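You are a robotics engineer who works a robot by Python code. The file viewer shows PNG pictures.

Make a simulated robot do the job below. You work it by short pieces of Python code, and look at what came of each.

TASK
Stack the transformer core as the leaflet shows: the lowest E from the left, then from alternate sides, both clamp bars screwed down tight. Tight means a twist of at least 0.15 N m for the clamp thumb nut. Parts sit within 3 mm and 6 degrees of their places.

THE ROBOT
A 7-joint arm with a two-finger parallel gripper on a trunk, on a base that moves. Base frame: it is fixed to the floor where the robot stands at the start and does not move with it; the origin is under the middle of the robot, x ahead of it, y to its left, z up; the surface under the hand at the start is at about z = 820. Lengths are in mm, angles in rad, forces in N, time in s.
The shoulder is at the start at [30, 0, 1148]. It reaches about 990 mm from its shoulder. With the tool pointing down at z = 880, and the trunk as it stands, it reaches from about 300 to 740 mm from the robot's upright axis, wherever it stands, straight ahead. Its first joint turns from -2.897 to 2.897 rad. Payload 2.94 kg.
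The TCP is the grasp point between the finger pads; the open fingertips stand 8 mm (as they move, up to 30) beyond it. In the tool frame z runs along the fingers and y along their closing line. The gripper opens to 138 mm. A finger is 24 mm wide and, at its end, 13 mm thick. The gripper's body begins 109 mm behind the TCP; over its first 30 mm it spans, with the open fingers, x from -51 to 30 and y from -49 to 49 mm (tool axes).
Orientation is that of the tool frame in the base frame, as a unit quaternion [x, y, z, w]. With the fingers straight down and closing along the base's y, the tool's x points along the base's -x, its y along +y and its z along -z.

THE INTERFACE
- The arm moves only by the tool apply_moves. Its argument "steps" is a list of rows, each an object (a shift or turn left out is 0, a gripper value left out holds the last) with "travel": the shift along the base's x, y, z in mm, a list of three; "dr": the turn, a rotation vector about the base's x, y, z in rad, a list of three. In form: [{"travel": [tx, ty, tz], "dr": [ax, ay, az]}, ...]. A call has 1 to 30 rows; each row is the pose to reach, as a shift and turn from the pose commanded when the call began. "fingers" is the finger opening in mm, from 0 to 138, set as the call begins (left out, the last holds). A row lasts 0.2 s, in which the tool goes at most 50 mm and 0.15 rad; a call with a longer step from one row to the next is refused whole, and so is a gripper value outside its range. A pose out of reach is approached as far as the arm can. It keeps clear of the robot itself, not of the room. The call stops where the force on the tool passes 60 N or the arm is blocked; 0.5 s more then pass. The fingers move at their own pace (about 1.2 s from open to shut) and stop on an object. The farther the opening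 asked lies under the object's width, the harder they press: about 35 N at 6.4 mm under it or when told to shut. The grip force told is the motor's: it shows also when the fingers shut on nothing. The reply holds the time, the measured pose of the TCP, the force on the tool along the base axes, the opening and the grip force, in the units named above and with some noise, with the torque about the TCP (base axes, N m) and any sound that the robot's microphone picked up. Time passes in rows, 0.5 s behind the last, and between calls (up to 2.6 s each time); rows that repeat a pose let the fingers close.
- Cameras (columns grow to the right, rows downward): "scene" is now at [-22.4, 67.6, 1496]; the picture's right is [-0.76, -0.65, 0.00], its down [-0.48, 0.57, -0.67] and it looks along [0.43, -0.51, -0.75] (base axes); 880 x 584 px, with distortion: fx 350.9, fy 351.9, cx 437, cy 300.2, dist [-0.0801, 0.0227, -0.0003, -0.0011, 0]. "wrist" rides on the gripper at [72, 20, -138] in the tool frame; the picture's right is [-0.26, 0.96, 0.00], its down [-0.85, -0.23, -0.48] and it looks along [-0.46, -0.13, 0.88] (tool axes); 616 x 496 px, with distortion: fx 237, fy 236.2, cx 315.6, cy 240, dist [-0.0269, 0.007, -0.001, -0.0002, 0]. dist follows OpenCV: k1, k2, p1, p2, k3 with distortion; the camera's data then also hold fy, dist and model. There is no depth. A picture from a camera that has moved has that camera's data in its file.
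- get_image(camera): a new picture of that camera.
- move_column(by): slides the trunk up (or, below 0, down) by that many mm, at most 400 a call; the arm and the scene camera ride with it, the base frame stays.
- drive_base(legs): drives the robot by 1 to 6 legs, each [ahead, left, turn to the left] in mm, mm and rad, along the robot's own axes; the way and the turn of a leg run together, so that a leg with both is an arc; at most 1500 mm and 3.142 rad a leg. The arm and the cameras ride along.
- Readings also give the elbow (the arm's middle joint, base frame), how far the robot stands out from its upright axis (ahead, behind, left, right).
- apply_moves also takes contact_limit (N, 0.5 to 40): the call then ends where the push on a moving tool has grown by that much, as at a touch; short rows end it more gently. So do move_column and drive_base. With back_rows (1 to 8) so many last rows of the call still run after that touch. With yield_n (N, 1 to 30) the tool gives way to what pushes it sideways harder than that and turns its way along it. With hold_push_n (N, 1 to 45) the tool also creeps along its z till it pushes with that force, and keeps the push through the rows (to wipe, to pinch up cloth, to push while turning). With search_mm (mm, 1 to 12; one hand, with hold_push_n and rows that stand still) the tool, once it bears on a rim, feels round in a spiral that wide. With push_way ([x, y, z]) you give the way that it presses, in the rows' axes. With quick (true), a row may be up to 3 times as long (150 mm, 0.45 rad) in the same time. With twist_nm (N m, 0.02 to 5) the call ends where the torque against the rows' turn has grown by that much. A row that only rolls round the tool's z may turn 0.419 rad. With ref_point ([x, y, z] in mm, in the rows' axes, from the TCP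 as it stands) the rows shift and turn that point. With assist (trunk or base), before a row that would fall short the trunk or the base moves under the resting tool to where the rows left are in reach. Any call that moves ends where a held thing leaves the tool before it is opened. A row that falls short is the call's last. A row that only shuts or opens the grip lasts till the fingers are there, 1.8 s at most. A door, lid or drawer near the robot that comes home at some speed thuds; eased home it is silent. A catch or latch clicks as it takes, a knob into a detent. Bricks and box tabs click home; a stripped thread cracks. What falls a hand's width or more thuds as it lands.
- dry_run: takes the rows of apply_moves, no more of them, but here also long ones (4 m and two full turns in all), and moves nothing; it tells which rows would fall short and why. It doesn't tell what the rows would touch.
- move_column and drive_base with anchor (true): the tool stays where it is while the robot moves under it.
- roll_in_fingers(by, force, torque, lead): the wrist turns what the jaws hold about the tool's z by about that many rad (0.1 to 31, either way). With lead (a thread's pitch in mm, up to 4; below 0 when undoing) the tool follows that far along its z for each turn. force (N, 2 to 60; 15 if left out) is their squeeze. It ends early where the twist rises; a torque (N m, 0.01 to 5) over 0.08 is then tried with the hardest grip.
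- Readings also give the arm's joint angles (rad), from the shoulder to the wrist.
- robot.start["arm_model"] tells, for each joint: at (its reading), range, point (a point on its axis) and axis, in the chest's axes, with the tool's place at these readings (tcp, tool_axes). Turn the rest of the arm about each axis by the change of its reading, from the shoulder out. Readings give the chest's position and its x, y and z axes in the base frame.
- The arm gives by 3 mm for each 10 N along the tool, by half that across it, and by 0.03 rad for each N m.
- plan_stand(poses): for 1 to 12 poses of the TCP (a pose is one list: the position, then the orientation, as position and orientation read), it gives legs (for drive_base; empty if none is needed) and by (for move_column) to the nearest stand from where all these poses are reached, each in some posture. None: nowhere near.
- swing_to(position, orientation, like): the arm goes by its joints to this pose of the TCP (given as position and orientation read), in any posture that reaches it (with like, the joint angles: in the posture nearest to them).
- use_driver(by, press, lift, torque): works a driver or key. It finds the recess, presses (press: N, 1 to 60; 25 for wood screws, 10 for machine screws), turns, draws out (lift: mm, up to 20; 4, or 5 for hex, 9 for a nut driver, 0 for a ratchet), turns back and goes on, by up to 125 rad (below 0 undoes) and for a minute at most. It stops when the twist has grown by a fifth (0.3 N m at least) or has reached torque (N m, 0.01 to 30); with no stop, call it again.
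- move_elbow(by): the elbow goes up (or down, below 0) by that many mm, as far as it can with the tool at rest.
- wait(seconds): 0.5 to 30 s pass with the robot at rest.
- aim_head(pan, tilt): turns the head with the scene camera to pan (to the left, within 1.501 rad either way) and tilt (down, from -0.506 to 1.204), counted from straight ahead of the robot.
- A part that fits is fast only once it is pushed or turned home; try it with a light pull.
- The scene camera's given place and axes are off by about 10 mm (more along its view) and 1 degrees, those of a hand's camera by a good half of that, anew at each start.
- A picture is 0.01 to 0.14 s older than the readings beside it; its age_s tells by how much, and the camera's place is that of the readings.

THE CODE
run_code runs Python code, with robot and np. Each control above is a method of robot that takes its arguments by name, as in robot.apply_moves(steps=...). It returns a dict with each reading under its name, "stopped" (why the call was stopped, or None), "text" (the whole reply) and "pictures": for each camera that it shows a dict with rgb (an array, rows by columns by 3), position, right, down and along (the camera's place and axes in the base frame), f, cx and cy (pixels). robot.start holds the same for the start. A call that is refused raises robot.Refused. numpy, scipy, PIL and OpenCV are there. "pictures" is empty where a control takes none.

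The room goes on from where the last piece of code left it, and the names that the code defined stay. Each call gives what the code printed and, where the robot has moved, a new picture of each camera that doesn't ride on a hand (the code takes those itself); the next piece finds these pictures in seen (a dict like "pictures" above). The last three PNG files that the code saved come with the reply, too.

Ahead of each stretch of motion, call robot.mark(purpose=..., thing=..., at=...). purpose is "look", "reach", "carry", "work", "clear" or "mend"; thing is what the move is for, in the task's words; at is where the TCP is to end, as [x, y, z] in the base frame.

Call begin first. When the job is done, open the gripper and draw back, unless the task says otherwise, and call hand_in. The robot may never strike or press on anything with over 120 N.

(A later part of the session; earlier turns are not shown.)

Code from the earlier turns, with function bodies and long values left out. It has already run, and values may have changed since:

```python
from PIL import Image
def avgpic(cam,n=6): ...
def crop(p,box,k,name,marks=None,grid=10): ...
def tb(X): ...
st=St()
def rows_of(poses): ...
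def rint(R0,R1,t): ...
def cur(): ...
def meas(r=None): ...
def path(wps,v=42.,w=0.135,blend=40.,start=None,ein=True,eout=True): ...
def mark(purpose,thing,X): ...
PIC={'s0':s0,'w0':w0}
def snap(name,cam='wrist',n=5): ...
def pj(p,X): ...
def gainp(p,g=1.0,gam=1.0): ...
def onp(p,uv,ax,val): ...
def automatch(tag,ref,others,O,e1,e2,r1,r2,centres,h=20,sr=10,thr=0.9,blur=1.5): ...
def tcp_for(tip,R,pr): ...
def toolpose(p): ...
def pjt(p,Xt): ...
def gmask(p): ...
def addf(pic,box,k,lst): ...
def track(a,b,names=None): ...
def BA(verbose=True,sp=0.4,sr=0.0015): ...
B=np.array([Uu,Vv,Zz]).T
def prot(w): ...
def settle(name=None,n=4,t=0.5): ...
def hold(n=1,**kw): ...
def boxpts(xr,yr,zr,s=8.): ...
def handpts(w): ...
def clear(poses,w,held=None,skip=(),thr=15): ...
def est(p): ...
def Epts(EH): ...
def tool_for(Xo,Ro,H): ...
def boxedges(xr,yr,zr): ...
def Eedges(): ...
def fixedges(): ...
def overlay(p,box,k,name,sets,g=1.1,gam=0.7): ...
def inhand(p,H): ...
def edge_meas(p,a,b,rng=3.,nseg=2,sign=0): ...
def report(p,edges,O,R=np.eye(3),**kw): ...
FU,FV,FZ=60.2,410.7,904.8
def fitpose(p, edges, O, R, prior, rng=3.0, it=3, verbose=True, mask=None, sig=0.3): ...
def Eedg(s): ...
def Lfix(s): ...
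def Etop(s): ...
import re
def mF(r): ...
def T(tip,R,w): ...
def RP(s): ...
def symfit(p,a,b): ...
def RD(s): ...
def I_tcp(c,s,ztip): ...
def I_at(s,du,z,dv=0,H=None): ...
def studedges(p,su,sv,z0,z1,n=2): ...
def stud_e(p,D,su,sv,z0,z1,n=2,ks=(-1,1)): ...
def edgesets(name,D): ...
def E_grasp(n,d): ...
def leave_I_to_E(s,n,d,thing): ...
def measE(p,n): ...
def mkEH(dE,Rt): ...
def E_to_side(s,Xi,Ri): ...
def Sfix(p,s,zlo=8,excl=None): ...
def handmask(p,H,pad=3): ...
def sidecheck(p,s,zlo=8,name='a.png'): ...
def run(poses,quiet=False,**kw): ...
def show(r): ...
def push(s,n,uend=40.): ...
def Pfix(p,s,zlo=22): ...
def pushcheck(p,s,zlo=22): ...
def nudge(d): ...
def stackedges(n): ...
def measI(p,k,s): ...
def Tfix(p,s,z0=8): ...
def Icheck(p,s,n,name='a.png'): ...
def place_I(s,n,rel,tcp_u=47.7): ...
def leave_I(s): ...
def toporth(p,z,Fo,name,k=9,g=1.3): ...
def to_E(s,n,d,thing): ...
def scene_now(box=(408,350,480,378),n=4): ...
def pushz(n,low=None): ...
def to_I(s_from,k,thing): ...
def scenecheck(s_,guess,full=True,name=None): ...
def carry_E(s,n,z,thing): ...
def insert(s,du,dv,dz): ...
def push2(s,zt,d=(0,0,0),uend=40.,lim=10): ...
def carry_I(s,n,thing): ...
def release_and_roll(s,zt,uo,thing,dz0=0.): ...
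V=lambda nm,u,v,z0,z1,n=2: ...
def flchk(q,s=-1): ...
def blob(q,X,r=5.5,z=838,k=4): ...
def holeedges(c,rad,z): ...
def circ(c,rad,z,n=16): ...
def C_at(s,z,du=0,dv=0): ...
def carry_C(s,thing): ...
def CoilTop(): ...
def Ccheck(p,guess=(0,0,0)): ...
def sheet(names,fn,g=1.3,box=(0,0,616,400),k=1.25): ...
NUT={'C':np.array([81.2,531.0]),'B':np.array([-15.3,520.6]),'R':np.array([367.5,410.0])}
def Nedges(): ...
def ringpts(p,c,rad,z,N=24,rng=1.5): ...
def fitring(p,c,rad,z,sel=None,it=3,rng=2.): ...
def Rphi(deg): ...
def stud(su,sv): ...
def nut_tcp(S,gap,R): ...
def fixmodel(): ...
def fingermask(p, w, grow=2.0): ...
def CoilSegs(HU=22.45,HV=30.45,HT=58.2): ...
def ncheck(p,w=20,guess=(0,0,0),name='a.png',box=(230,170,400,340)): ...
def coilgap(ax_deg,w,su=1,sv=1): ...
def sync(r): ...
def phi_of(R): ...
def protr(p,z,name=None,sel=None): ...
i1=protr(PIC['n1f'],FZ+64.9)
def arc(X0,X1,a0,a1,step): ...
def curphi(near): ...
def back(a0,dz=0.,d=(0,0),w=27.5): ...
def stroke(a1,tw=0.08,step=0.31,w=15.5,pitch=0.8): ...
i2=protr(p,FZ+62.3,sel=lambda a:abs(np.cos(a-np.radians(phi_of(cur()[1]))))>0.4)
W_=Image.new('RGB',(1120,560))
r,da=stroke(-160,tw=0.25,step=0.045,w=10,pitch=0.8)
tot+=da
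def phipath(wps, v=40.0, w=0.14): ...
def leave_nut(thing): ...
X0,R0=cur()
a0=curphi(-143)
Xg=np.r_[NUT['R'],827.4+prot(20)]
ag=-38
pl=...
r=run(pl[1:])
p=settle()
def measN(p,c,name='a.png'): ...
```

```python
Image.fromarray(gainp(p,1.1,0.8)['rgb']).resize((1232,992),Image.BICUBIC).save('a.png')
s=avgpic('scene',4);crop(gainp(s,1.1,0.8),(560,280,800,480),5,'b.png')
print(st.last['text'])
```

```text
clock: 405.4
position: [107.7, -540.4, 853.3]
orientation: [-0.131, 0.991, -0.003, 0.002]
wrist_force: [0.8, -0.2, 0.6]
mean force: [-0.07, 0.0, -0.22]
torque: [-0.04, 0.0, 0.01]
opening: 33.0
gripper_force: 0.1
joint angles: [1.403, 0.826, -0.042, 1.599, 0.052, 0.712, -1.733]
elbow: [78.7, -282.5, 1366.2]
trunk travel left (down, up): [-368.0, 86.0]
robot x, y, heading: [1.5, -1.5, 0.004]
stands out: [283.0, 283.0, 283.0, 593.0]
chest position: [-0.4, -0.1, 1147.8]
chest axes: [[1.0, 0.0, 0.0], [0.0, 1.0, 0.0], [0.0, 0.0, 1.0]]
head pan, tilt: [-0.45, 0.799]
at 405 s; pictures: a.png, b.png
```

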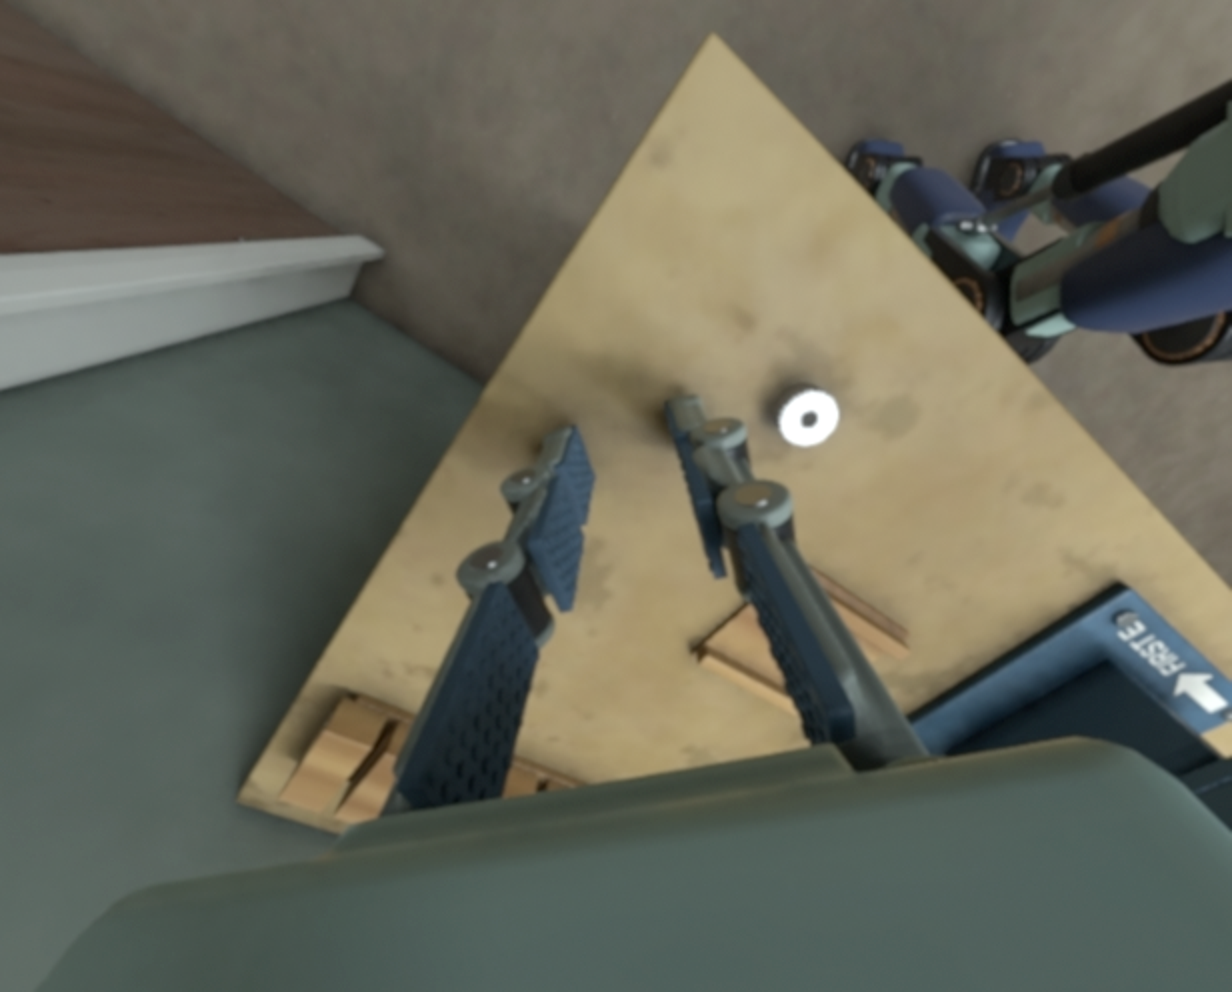

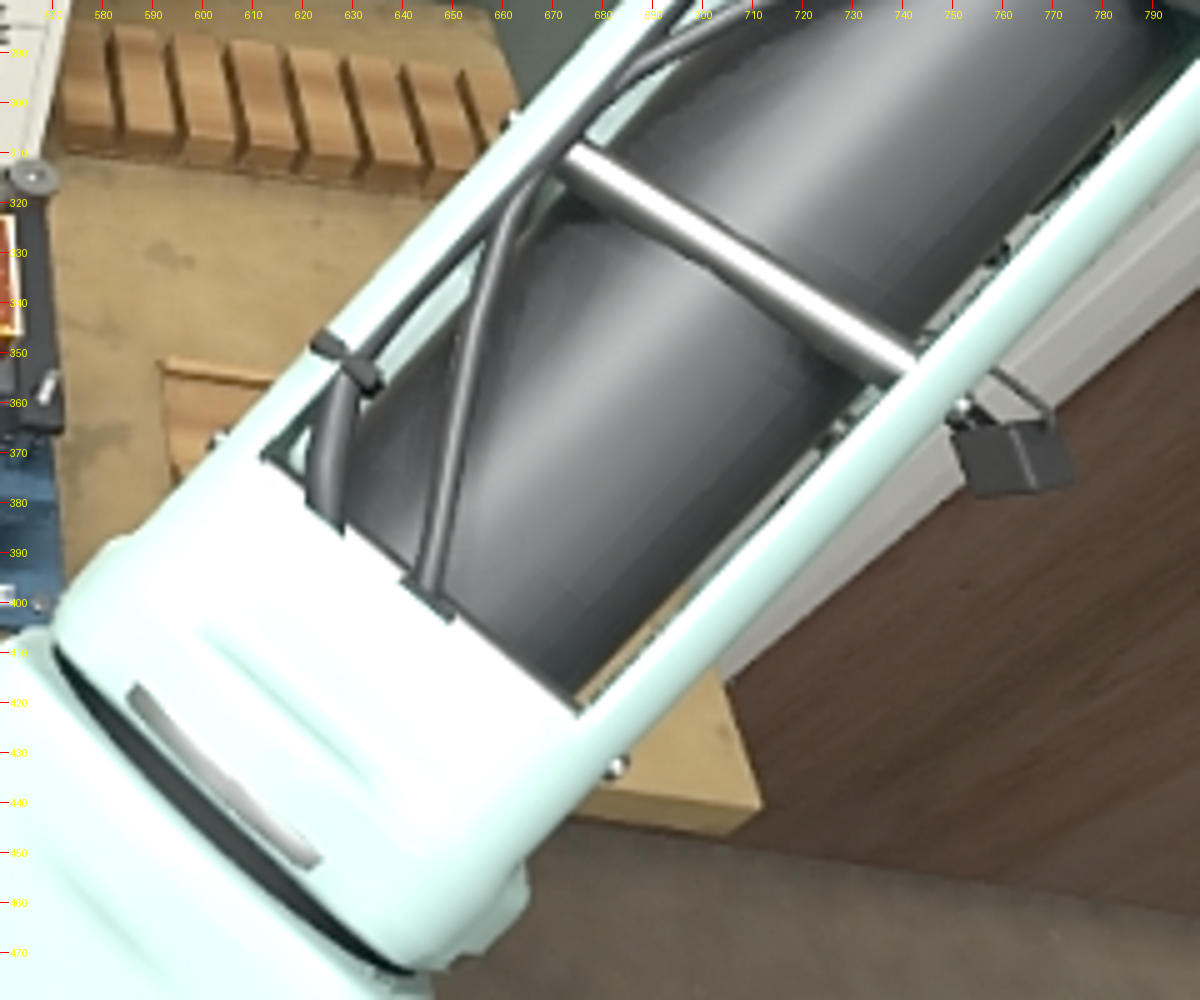

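```python
c=onp(p,(404.3,208.8),2,832);a=fitring(p,c,10.2,832,rng=2);b=fitring(p,a[0],2.8,832,rng=1.5);print(c,a,b)
print('scene before',onp(s,(675.3,388.8),2,832),'nutB',onp(s,(507.3,327.8),2,832))
for k,uv in [('s0',(556.8,315)),('w0',(211.8,161.3)),('w1',(100.5,183.5)),('w2',(117,125.5)),('i15',(365.9,375.5)),('c4',(329,0))]:
    print(k,onp(PIC[k],uv,2,832))
crop(gainp(PIC['c4'],1.1,0.8),(280,0,380,50),10,'a.png',marks=pj(PIC['c4'],np.array([[367.5,410,832],[367.5,410,820]])))
```

```text
[321.63 361.92 832.  ] (array([321.58, 362.21]), np.float64(10.329194614738892), 24, np.float64(0.08583474922519813)) (array([321.43, 362.22]), np.float64(2.8487870942435327), 24, np.float64(0.07075250999652834))
scene before [366.73 408.82 832.  ] nutB [-15.44 519.77 832.  ]
s0 [366.06 406.73 832.  ]
w0 [364.57 408.33 832.  ]
w1 [366.67 409.67 832.  ]
w2 [368.06 409.4  832.  ]
i15 [369.5 409.1 832. ]
c4 [360.69 410.3  832.  ]
at 405 s; pictures: a.png
```

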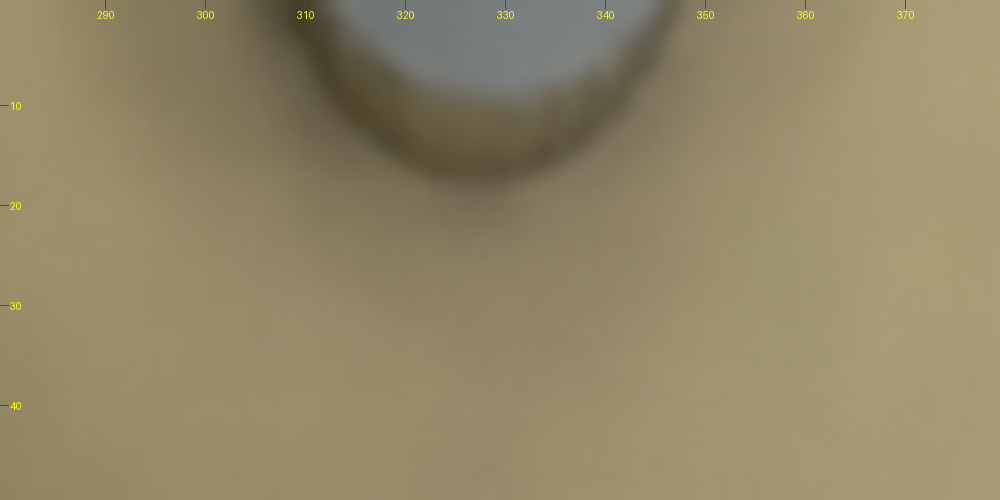

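```python
Xt,Rt=toolpose(p);Xm,Rm=meas()
dN=np.r_[b[0],832]-Xt
Xs=(Xt+Xm)/2;st.X=B@Xs;st.R=B@rint(Rt,Rm,0.5)
X0,R0=cur();ag=-20
Xg=np.r_[Xs[:2]+dN[:2],827.4+prot(20)];print(Xg)
pl=phipath([(X0+[0,0,30],-37,12),(Xg+[0,0,32],ag,12),(Xg+[0,0,14],ag,0)],v=24)+[(Xg+[0,0,dz],Rphi(ag)) for dz in (6,1.5,0)]
mark('mend','clamp thumb nut 2',Xg)
r=run(pl);print(r['stopped'])
p=settle();PIC['n2b']=p
h=measN(p,Xg[:2])
```

```text
[321.4  363.21 856.44]
t 407.7 X [319.88 363.65 856.3 ] dX [-1.53  0.44 -0.14] dR [-0.003, -0.0, 0.003] F [0.12 0.34 0.3 ] T [-0.   -0.01 -0.02] open 33.0 grip 0.1 
None
None tool [321.11 362.44 856.84] tool-cmd [-0.3  -0.77  0.41] rot mrad [-0.55  1.1   2.83] read-cmd [-1.59  0.52 -0.04] F [-0.4  0.2 -0.4] T [-0.01  0.04  0.01] open 33.0 grip 0.1
(array([321.95, 361.99]), np.float64(10.244880537522459), 24, np.float64(0.044130570381338906)) (array([321.79, 362.13]), np.float64(2.77637929957777), 24, np.float64(0.05077498181705009))
in hand [ 0.77  0.04 24.84] bench [  0.68  -0.31 -24.84]
at 408 s; pictures: scene, a.png
```

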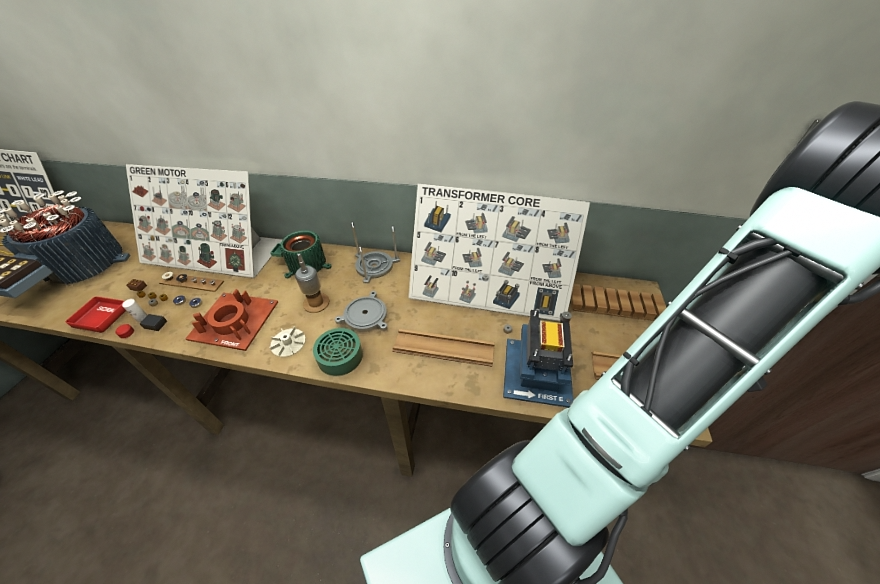

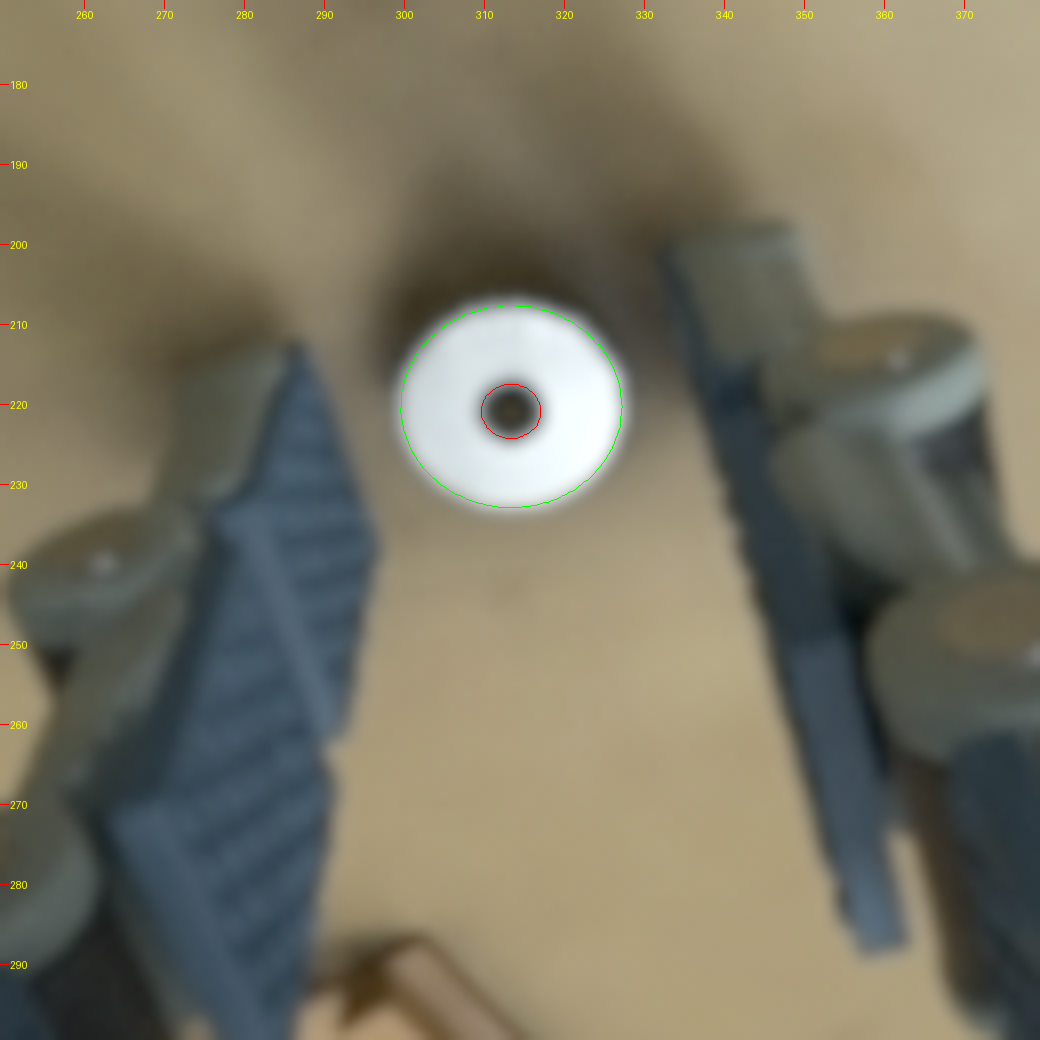

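```python
X0,R0=cur();d=R0[:,0]*0.5+[0,0,-1.2]
r=run([(X0+d,R0)],quiet=True)
r=hold(1,fingers=13);print(r['opening'],r['gripper_force'])
assert abs(r['opening']-19.5)<1.5
p=snap('n2c',n=5);p['cmd']=cur();h=measN(p,Xg[:2],'b.png')
NH=np.array([h[0],0,h[2]])
X0,R0=cur();aq=73;Rq=Rphi(aq);S=stud(1,-1);Xq=nut_tcp(S,4,Rq)
pl=phipath([(X0+[0,0,50],-15,30),([190,358,1030],40,50),(np.r_[Xq[:2],1032],aq,18),(Xq,aq,0)],v=38);pl=pl[:-1]+[((pl[-2][0]+3*pl[-1][0])/4,Rq),pl[-1]]
clear(pl[1:],20,NH+boxpts((-10,10),(-10,10),(0,12)),thr=18)
mark('carry','clamp thumb nut 2',nut_tcp(S,-11.6,Rq))
r=run(pl);print(r['stopped'],r['joint angles'])
p=settle(t=0.8,n=6);PIC['n2d']=p
Fo,Fr=ncheck(p,box=(200,110,420,330))
```

```text
t 409.8 X [322.92 362.94 855.3 ] dX [ 1.05 -0.1   0.06] dR [-0.003, -0.0, 0.003] F [-0.28 -0.12  0.14] T [-0.03  0.   -0.03] open 20.0 grip 34.9 
20.0 34.9
(array([321.23, 361.95]), np.float64(10.189487357629314), 23, np.float64(0.2557342621520828)) (array([321.12, 361.99]), np.float64(2.7657746848657654), 24, np.float64(0.02520245994513748))
in hand [-0.31  0.12 23.11] bench [ -0.35  -0.03 -23.11]
clear: {'coil': (12.8, 14, 'held'), 'stud+1-1': (3.5, 14, 'held')} 15 rows
t 413.4 X [  92.53  359.91 1008.1 ] dX [ 0.24  0.71 -0.31] dR [0.006, 0.003, 0.004] F [-0.08  0.94 -1.4 ] T [-0.03 -0.01  0.01] open 20.0 grip 35.2 
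None [1.819, 0.194, 0.915, 2.225, -0.208, 0.803, -2.971]
None tool [  92.    358.42 1009.67] tool-cmd [-0.29 -0.78  1.26] rot mrad [4.35 3.52 5.37] read-cmd [ 0.32  0.77 -0.01] F [-0.04 -0.28  0.3 ] T [-0.03  0.03 -0.04] open 20.0 grip 34.6
  d [ 0.23 -0.58  1.47] mrad [0.08 3.15 2.29] sd [0.32 0.13 0.36] [1.98 4.46 2.85] rms 0.27
   [('tR', 0.03), ('tR', -0.2), ('tR', -0.22), ('tR', -0.22), ('tR', -0.2), ('tR', -0.23), ('tR', -0.22), ('tR', -0.21), ('tR', -0.2), ('tR', -0.19), ('tL', 0.32), ('tL', 0.25), ('tL', 0.19), ('tL', 0.22), ('tL', 0.24), ('tL', 0.22), ('tL', 0.2), ('tL', 0.2), ('tL', 0.19), ('tL', 0.15), ('tN', -0.24), ('tN', -0.0), ('tN', 0.15), ('tN', 0.12), ('tN', 0.21), ('tN', 0.23), ('tN', 0.44), ('tN', 0.37), ('tF', -1.04), ('tF', -0.04), ('tF', -0.09), ('tF', -0.11), ('tF', -0.15), ('tF', -0.08), ('tF', 0.01)]
nut in hand [-0.32  0.16 23.11] bottom rel [ 31.47 -51.2   67.14] by cmd [ 32.15 -51.86  68.5 ]
at 414 s; pictures: scene, b.png, a.png
```

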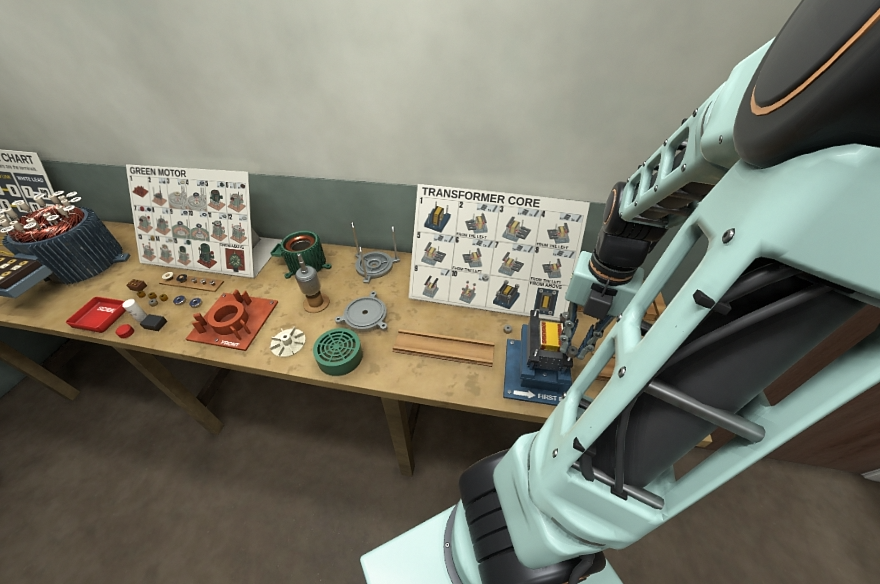

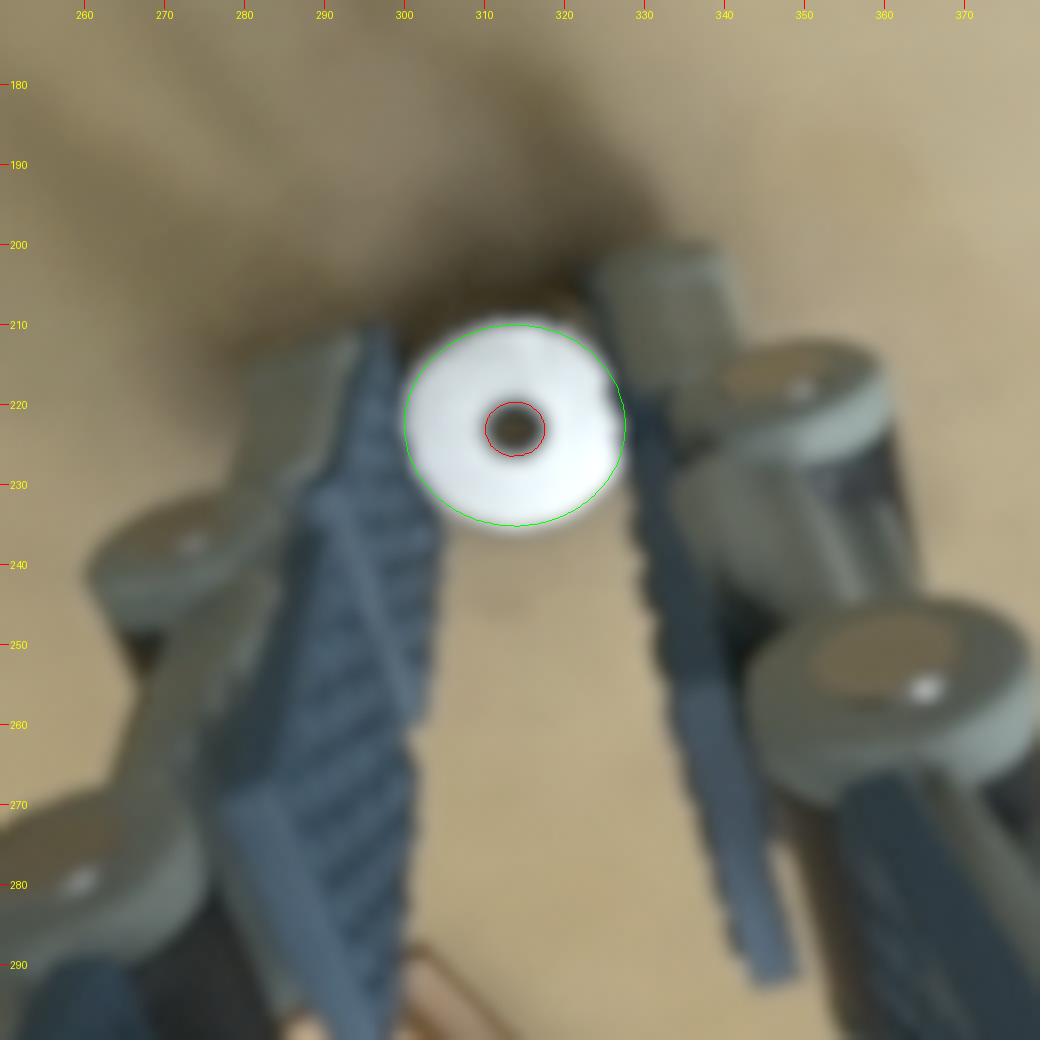

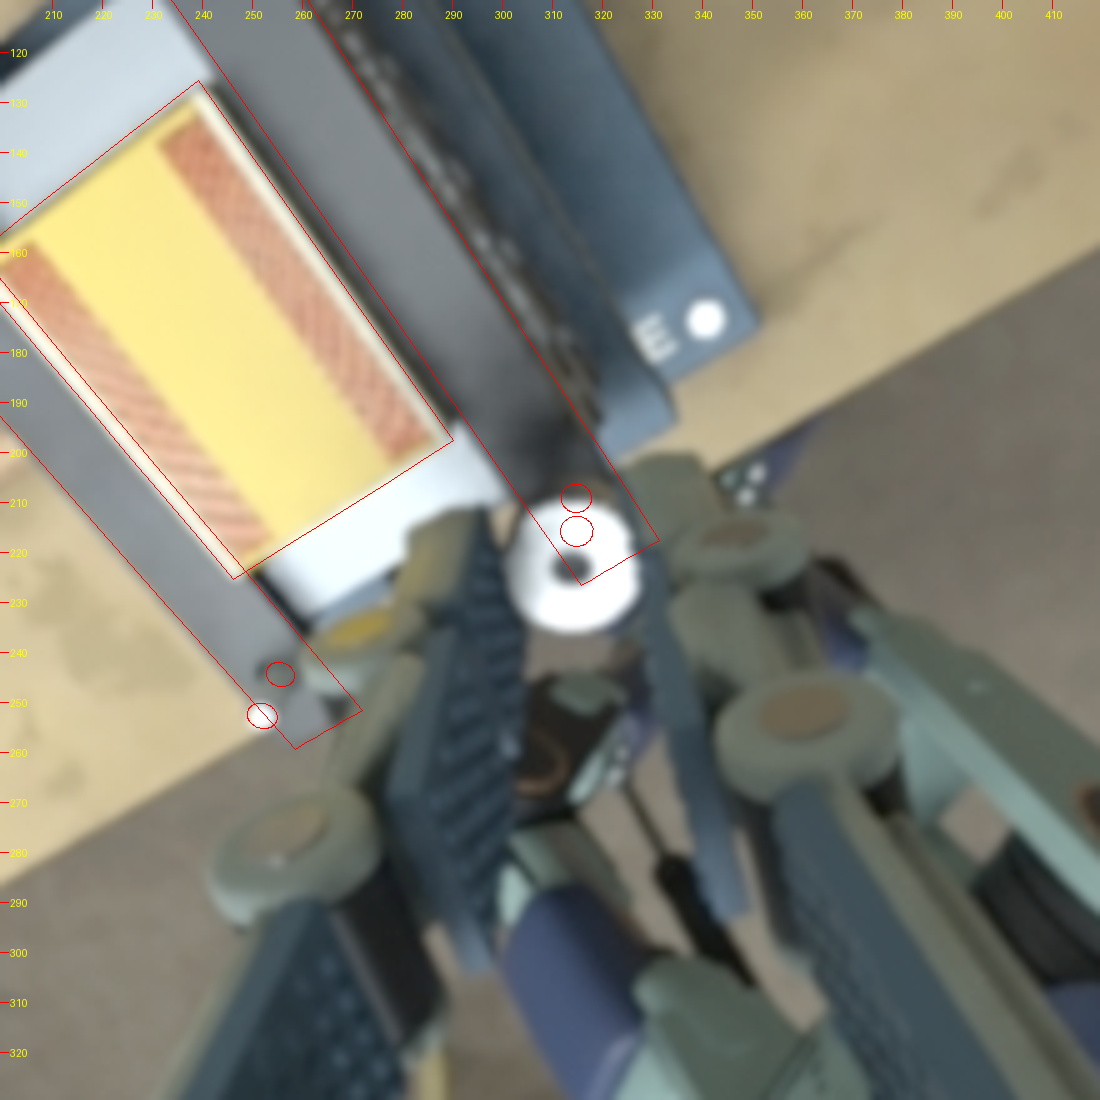

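```python
X0,R0=cur();d=np.array([0.1,-0.6,0])
r=run([(X0+d+[0,0,-z],R0) for z in (0.5,2,3.5,5,7,9.5,12,13.5,14.3,15,15.7,16.4,17.1)],contact_limit=3);print(r['stopped'])
p=settle(t=0.5,n=6);PIC['n2e']=p
Fo,Fr=ncheck(p,box=(200,110,420,330))
```

```text
t 416.8 X [ 94.4  357.44 994.9 ] dX [ 2.01 -1.16  0.  ] dR [0.006, 0.003, 0.004] F [-0.38 -0.66 -0.6 ] T [ 0.01  0.01 -0.02] open 20.0 grip 35.0 STOP stopped in row 10: the force on the tool changed by as much as was asked; the commanded pose now lies on the row's line, as far along as the tool got
stopped in row 10: the force on the tool changed by as much as was asked; the commanded pose now lies on the row's line, as far along as the tool got
None tool [ 92.97 357.55 994.2 ] tool-cmd [ 0.58 -1.05 -0.7 ] rot mrad [6.53 2.8  4.73] read-cmd [ 2.01 -1.16  0.  ] F [-0.16  0.38  0.  ] T [0.06 0.02 0.03] open 20.0 grip 34.9
  d [-0.01 -0.59  0.98] mrad [0.04 6.49 3.4 ] sd [0.48 0.12 0.34] [1.97 7.01 2.97] rms 0.35
   [('tR', 0.03), ('tR', -0.18), ('tR', -0.23), ('tR', -0.19), ('tR', -0.21), ('tR', -0.21), ('tR', -0.25), ('tR', -0.25), ('tR', -0.25), ('tR', -0.25), ('tL', 0.3), ('tL', 0.27), ('tL', 0.29), ('tL', 0.27), ('tL', 0.24), ('tL', 0.24), ('tL', 0.24), ('tL', 0.22), ('tL', 0.18), ('tL', 0.16), ('tN', -0.3), ('tN', 0.11), ('tN', 0.22), ('tN', 0.18), ('tN', 0.24), ('tN', 0.23), ('tN', 0.36), ('tN', 0.34), ('tF', -0.75), ('tF', -1.45), ('tF', 0.01), ('tF', -0.06), ('tF', -0.1), ('tF', -0.1), ('tF', -0.13), ('tF', 0.12)]
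nut in hand [-0.17  0.15 23.11] bottom rel [ 31.68 -51.59  54.22] by cmd [ 32.29 -52.31  54.99]
at 417 s; pictures: scene, a.png
```

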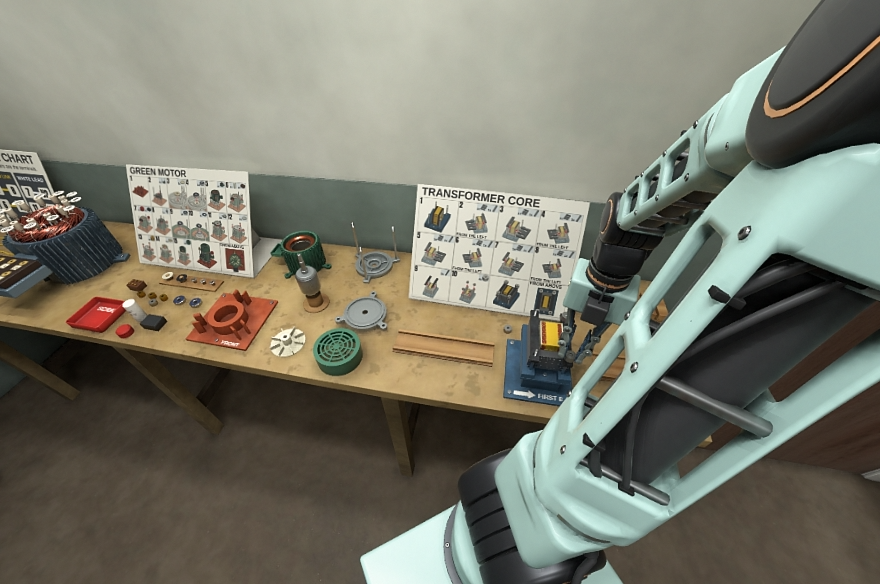

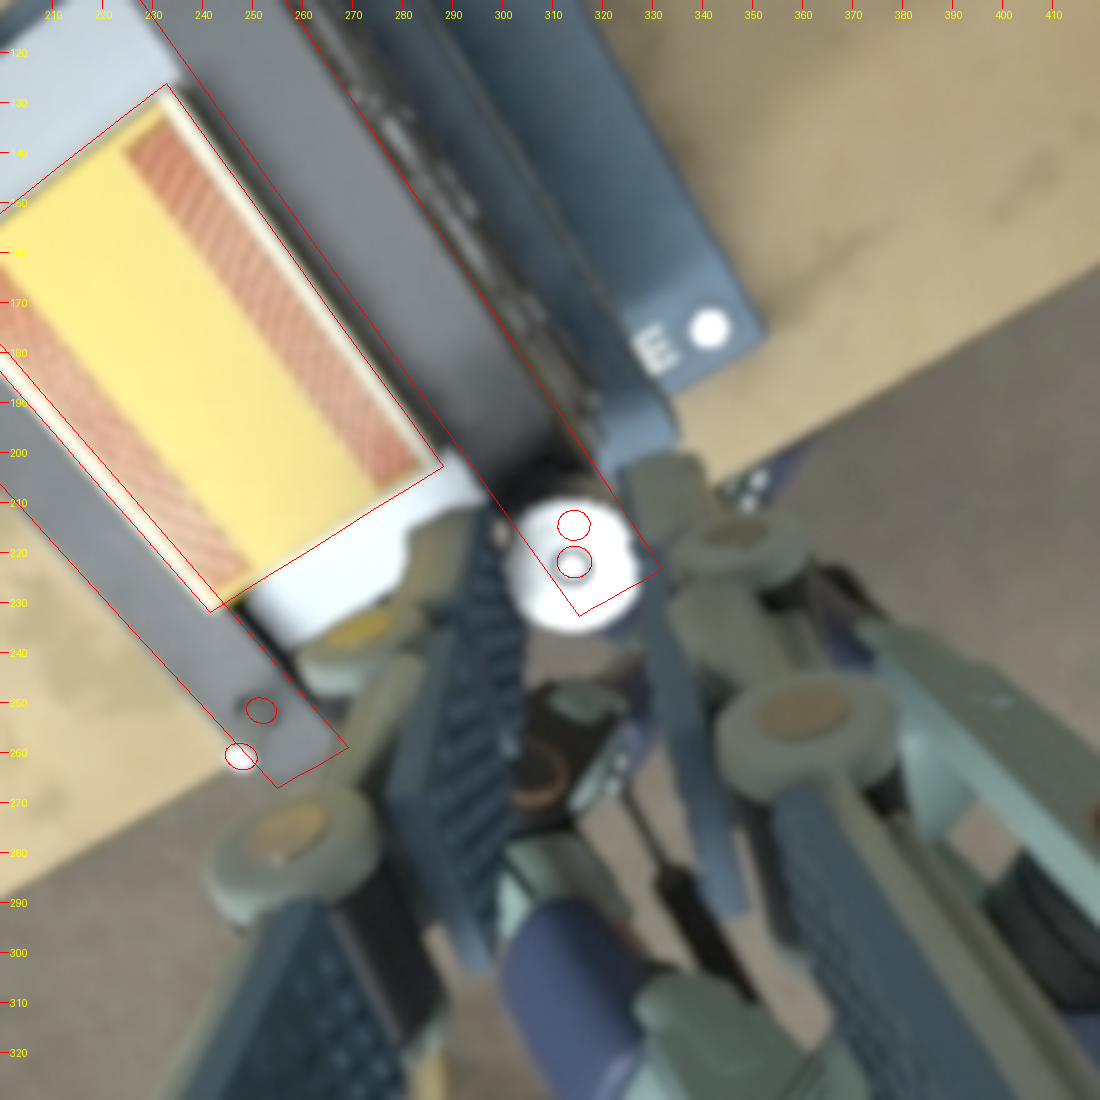

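```python
PH=[73.]
def back(a0,dz=0.,d=(0,0),w=27.5,hump=0.):
    X0,R0=cur();a=PH[0];P=arc(X0,X0+[d[0],d[1],dz],a,a0,0.40);n=len(P)
    if hump: P=[(X+[0,0,hump*(k<n-1)],R) for k,(X,R) in enumerate(P)]
    pl=([(X0,R0)] if st.last['opening']<24 else [])+P
    r=run(pl,quiet=True,fingers=w)
    if not r['stopped']: PH[0]=a0
    return r
def stroke(a1,tw=0.08,step=0.31,w=15.5,pitch=0.8,push=0.):
    X0,R0=cur();a=PH[0];pl=[(X0-[0,0,push],R0)]+arc(X0-[0,0,push],X0-[0,0,push+pitch*(a-a1)/360],a,a1,step)
    kw={} if w is None else {'fingers':w}
    r=robot.apply_moves(steps=rows_of(pl),twist_nm=tw,**kw);st.last=r;Xm,Rm=meas(r);am=phi_of(Rm)
    if r['stopped']:
        m=re.search(r'row (\d+)',r['stopped']);k=int(m.group(1))-1;ae=a+(a1-a)*max(0,k-1)/(len(pl)-1)
        am+=360*np.round((ae-am)/360);st.R=B@Rm;st.X=B@Xm;PH[0]=am
    else: am+=360*np.round((a1-am)/360);st.X=B@pl[-1][0];st.R=B@pl[-1][1];PH[0]=a1
    print('t %.1f to %.0f'%(r['clock'],am),'X',Xm,'cmd z %.1f'%cur()[0][2],'F',tb(r['wrist_force']),'T',tb(r['torque']),'open',r['opening'],'grip',r['gripper_force'],r['stopped'] or '',[l for l in r['text'].split('\n') if 'sound' in l or 'heard' in l])
    return r,np.radians(a-am)
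mark('work','clamp thumb nut 2',cur()[0]-[0,0,3])
Z0=cur()[0][2]
r,tot=stroke(-283,tw=0.1,w=None,push=0.7);print(r['joint angles'])
p=snap('n2f',n=5);p['cmd']=cur();Xt,Rt=toolpose(p);print(Xt)
crop(gainp(p,1.1,0.8),(250,150,400,300),7,'a.png')
```

```text
t 422.4 to -283 X [ 92.31 358.87 994.5 ] cmd z 993.4 F [-0.12 -0.84  3.  ] T [-0.    0.02  0.03] open 19.7 grip 34.3  []
[0.841, 0.155, -0.136, 2.241, 0.035, 0.745, 3.012]
[ 92.53 358.48 994.3 ]
at 422 s; pictures: scene, a.png
```

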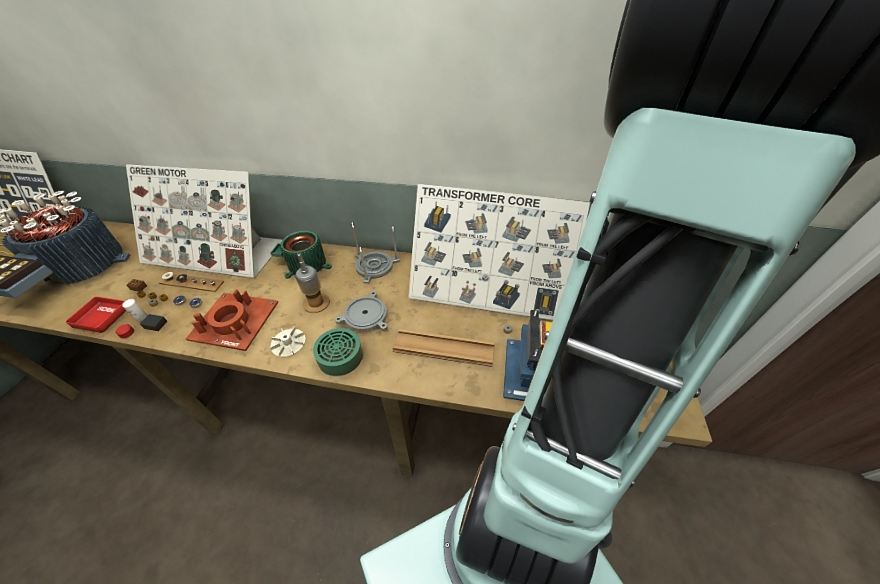

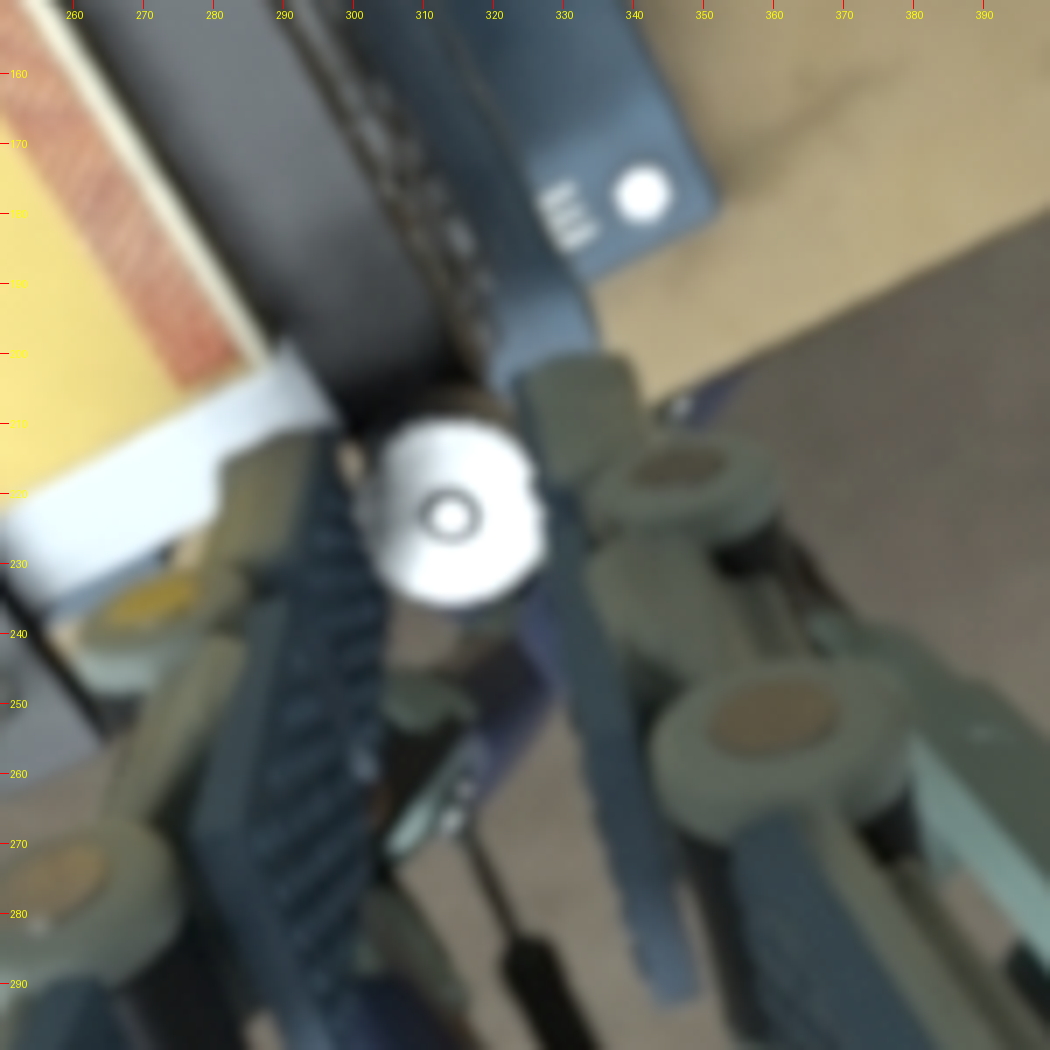

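```python
def rundown(tot,zgrip,long_range,win,deep=4.0,maxshort=6):
    r=None
    while tot+np.radians(long_range[0]-long_range[1])<19.5:
        r=back(long_range[0],dz=zgrip-cur()[0][2],hump=1.2)
        if r['stopped']: return r,tot
        r,da=stroke(long_range[1]);tot+=da
        if r['stopped']: return r,tot
    for k in range(maxshort):
        if k==0:
            X0,R0=cur();a=PH[0];P=arc(X0+[0,0,1.2],X0+[0,0,1.2],a,win[0],0.40)
            P[-1]=(np.r_[X0[:2],zgrip-deep],P[-1][1])
            r=run([(X0,R0)]+P,quiet=True,fingers=27.5);PH[0]=win[0]
        else: r=back(win[0])
        if r['stopped']: return r,tot
        r,da=stroke(win[1]);tot+=da
        if r['stopped']: return r,tot
    return r,tot
for a in (-190,-195,-200,-275,-280,-285): print(a,round(coilgap(a+90,28,1,-1),1))
r,tot=rundown(tot,994.4,(68,-275),(-198,-276));print(tot,r['joint angles'])
```

```text
-190 1.1
-195 2.7
-200 4.2
-275 7.0
-280 4.8
-285 2.7
t 431.9 to -275 X [ 93.34 358.02 992.5 ] cmd z 993.6 F [-0.32 -0.24  0.5 ] T [-0.   -0.03  0.01] open 18.9 grip 13.8  []
t 441.7 to -275 X [ 92.96 356.85 993.1 ] cmd z 993.6 F [-3.18  0.23  0.1 ] T [0.01 0.06 0.01] open 20.2 grip 19.7  []
Traceback (most recent call last):
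  File "code148", line 19, in <module>
    r,tot=rundown(tot,994.4,(68,-275),(-198,-276));print(tot,r['joint angles'])
          ~~~~~~~^^^^^^^^^^^^^^^^^^^^^^^^^^^^^^^^^
  File "code148", line 12, in rundown
    r=run([(X0,R0)]+P,quiet=True,fingers=27.5);PH[0]=win[0]
  File "code50", line 6, in run
    r=robot.apply_moves(steps=rows_of(ch),**kw); st.last=r
Refused: row 5 steps farther than a row can; nothing moved
at 442 s; pictures: scene
```

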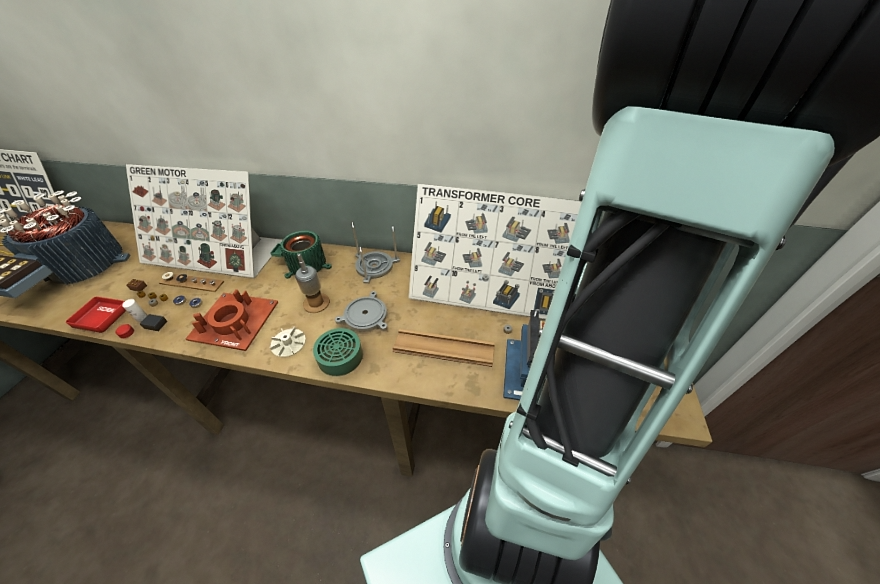

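```python
tot=18.19
def short(tot,win,dz,n=6):
    for k in range(n):
        r=back(win[0],dz=dz if k==0 else 0)
        if r['stopped']: return r,tot
        r,da=stroke(win[1]);tot+=da
        if r['stopped']: return r,tot
    return r,tot
r,tot=short(tot,(-197,-277),-3.2);print(tot,r['joint angles'])
```

```text
t 445.4 to -277 X [ 93.14 357.11 990.6 ] cmd z 990.3 F [-3.21 -2.05  0.2 ] T [-0.04  0.09  0.02] open 18.4 grip 16.8  []
t 449.0 to -277 X [ 93.14 357.11 990.3 ] cmd z 990.1 F [-2.54 -0.79  0.2 ] T [0.01 0.07 0.  ] open 19.7 grip 16.6  []
t 452.5 to -277 X [ 93.94 357.22 988.9 ] cmd z 989.9 F [-2.32 -0.25  0.2 ] T [-0.03  0.04  0.02] open 20.0 grip 19.7  []
t 456.2 to -250 X [ 93.7  357.04 989.  ] cmd z 989.0 F [-0.7 -0.9 -0.9] T [ 0.   -0.04 -0.07] open 18.3 grip 16.6 stopped in row 5: the torque grew by the amount asked; the commanded pose is now the measured one []
23.298119350421818 [0.848, 0.164, -0.131, 2.244, 0.033, 0.738, 2.429]
at 456 s; pictures: scene
```

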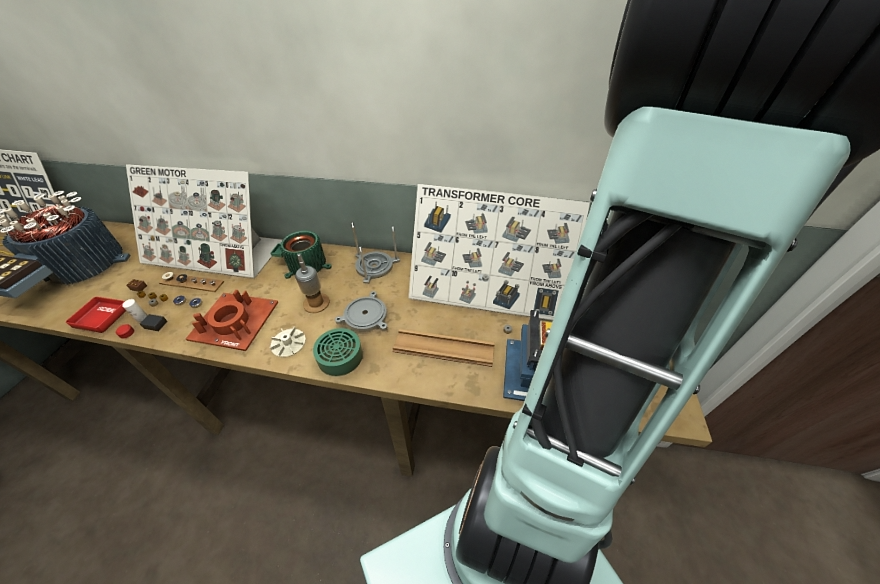

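```python
r0=robot.wait(seconds=0.5);print(r0['torque'])
r,da=stroke(-281,tw=0.29,step=0.045,w=10);tot+=da;print(da,r['joint angles'])
```

```text
[-0.01, 0.02, -0.02]
t 460.2 to -280 X [ 93.2  357.03 988.8 ] cmd z 988.9 F [ 0.32 -0.26 -1.  ] T [-0.06  0.    0.19] open 18.8 grip 35.1  []
0.5314959823397148 [0.773, 0.166, -0.209, 2.244, 0.054, 0.737, 2.944]
at 460 s; pictures: scene
```

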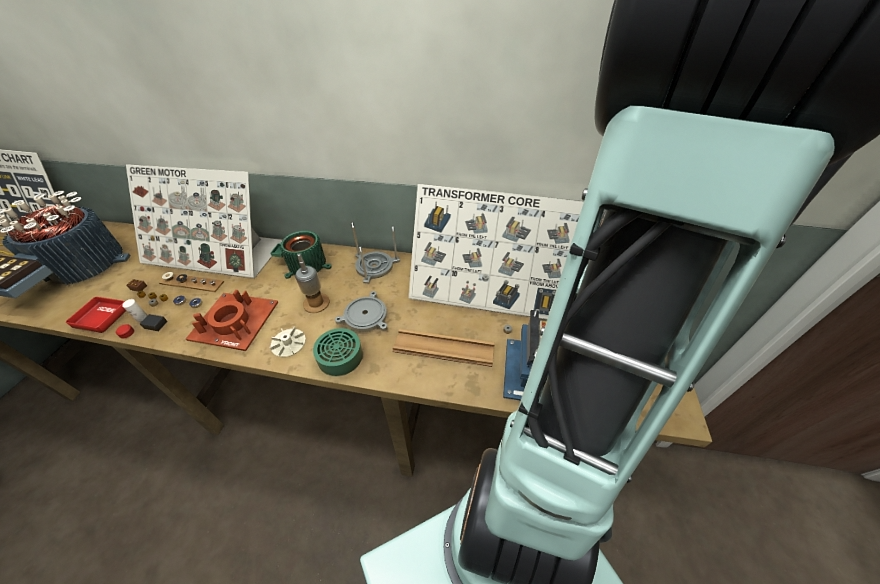

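```python
ts=[]
for i in range(8):
    q=robot.get_image(camera='wrist')
    if 'torque' in q: ts.append(q['torque'])
print(np.array(ts), q.keys())
```

```text
[] dict_keys(['stopped', 'text', 'taken', 'pictures'])
at 460 s; pictures: none, as the robot has not moved
```

```python
for i in range(3):
    q=robot.wait(seconds=0.5);print(q['torque'],q['mean force'] if 'mean force' in q else '');st.last=q
print([l for l in st.last['text'].split('\n') if 'allow' in l])
```

```text
[0.0, 0.07, 0.17] [0.58, 0.18, -0.21]
[0.0, -0.01, 0.09] [-0.39, 0.02, 0.36]
[0.01, 0.02, 0.1] [0.41, -0.3, 0.07]
[]
at 462 s; pictures: scene
```

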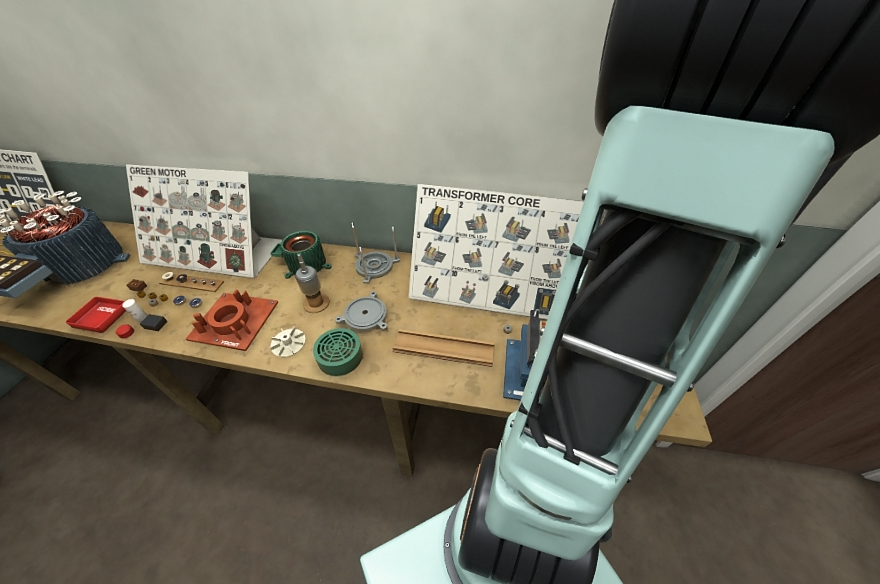

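```python
r=back(-235);print(r['torque'])
r,da=stroke(-278,tw=0.27,step=0.045,w=10);tot+=da;print(da,r['joint angles'])
```

```text
[-0.01, 0.0, -0.01]
t 467.0 to -246 X [ 93.64 357.12 988.8 ] cmd z 988.8 F [ 0.22 -0.46  0.4 ] T [0.05 0.03 0.04] open 18.9 grip 28.9 stopped in row 7: the torque grew by the amount asked; the commanded pose is now the measured one []
0.196801826210088 [0.813, 0.164, -0.168, 2.246, 0.04, 0.733, 2.367]
at 467 s; pictures: scene
```

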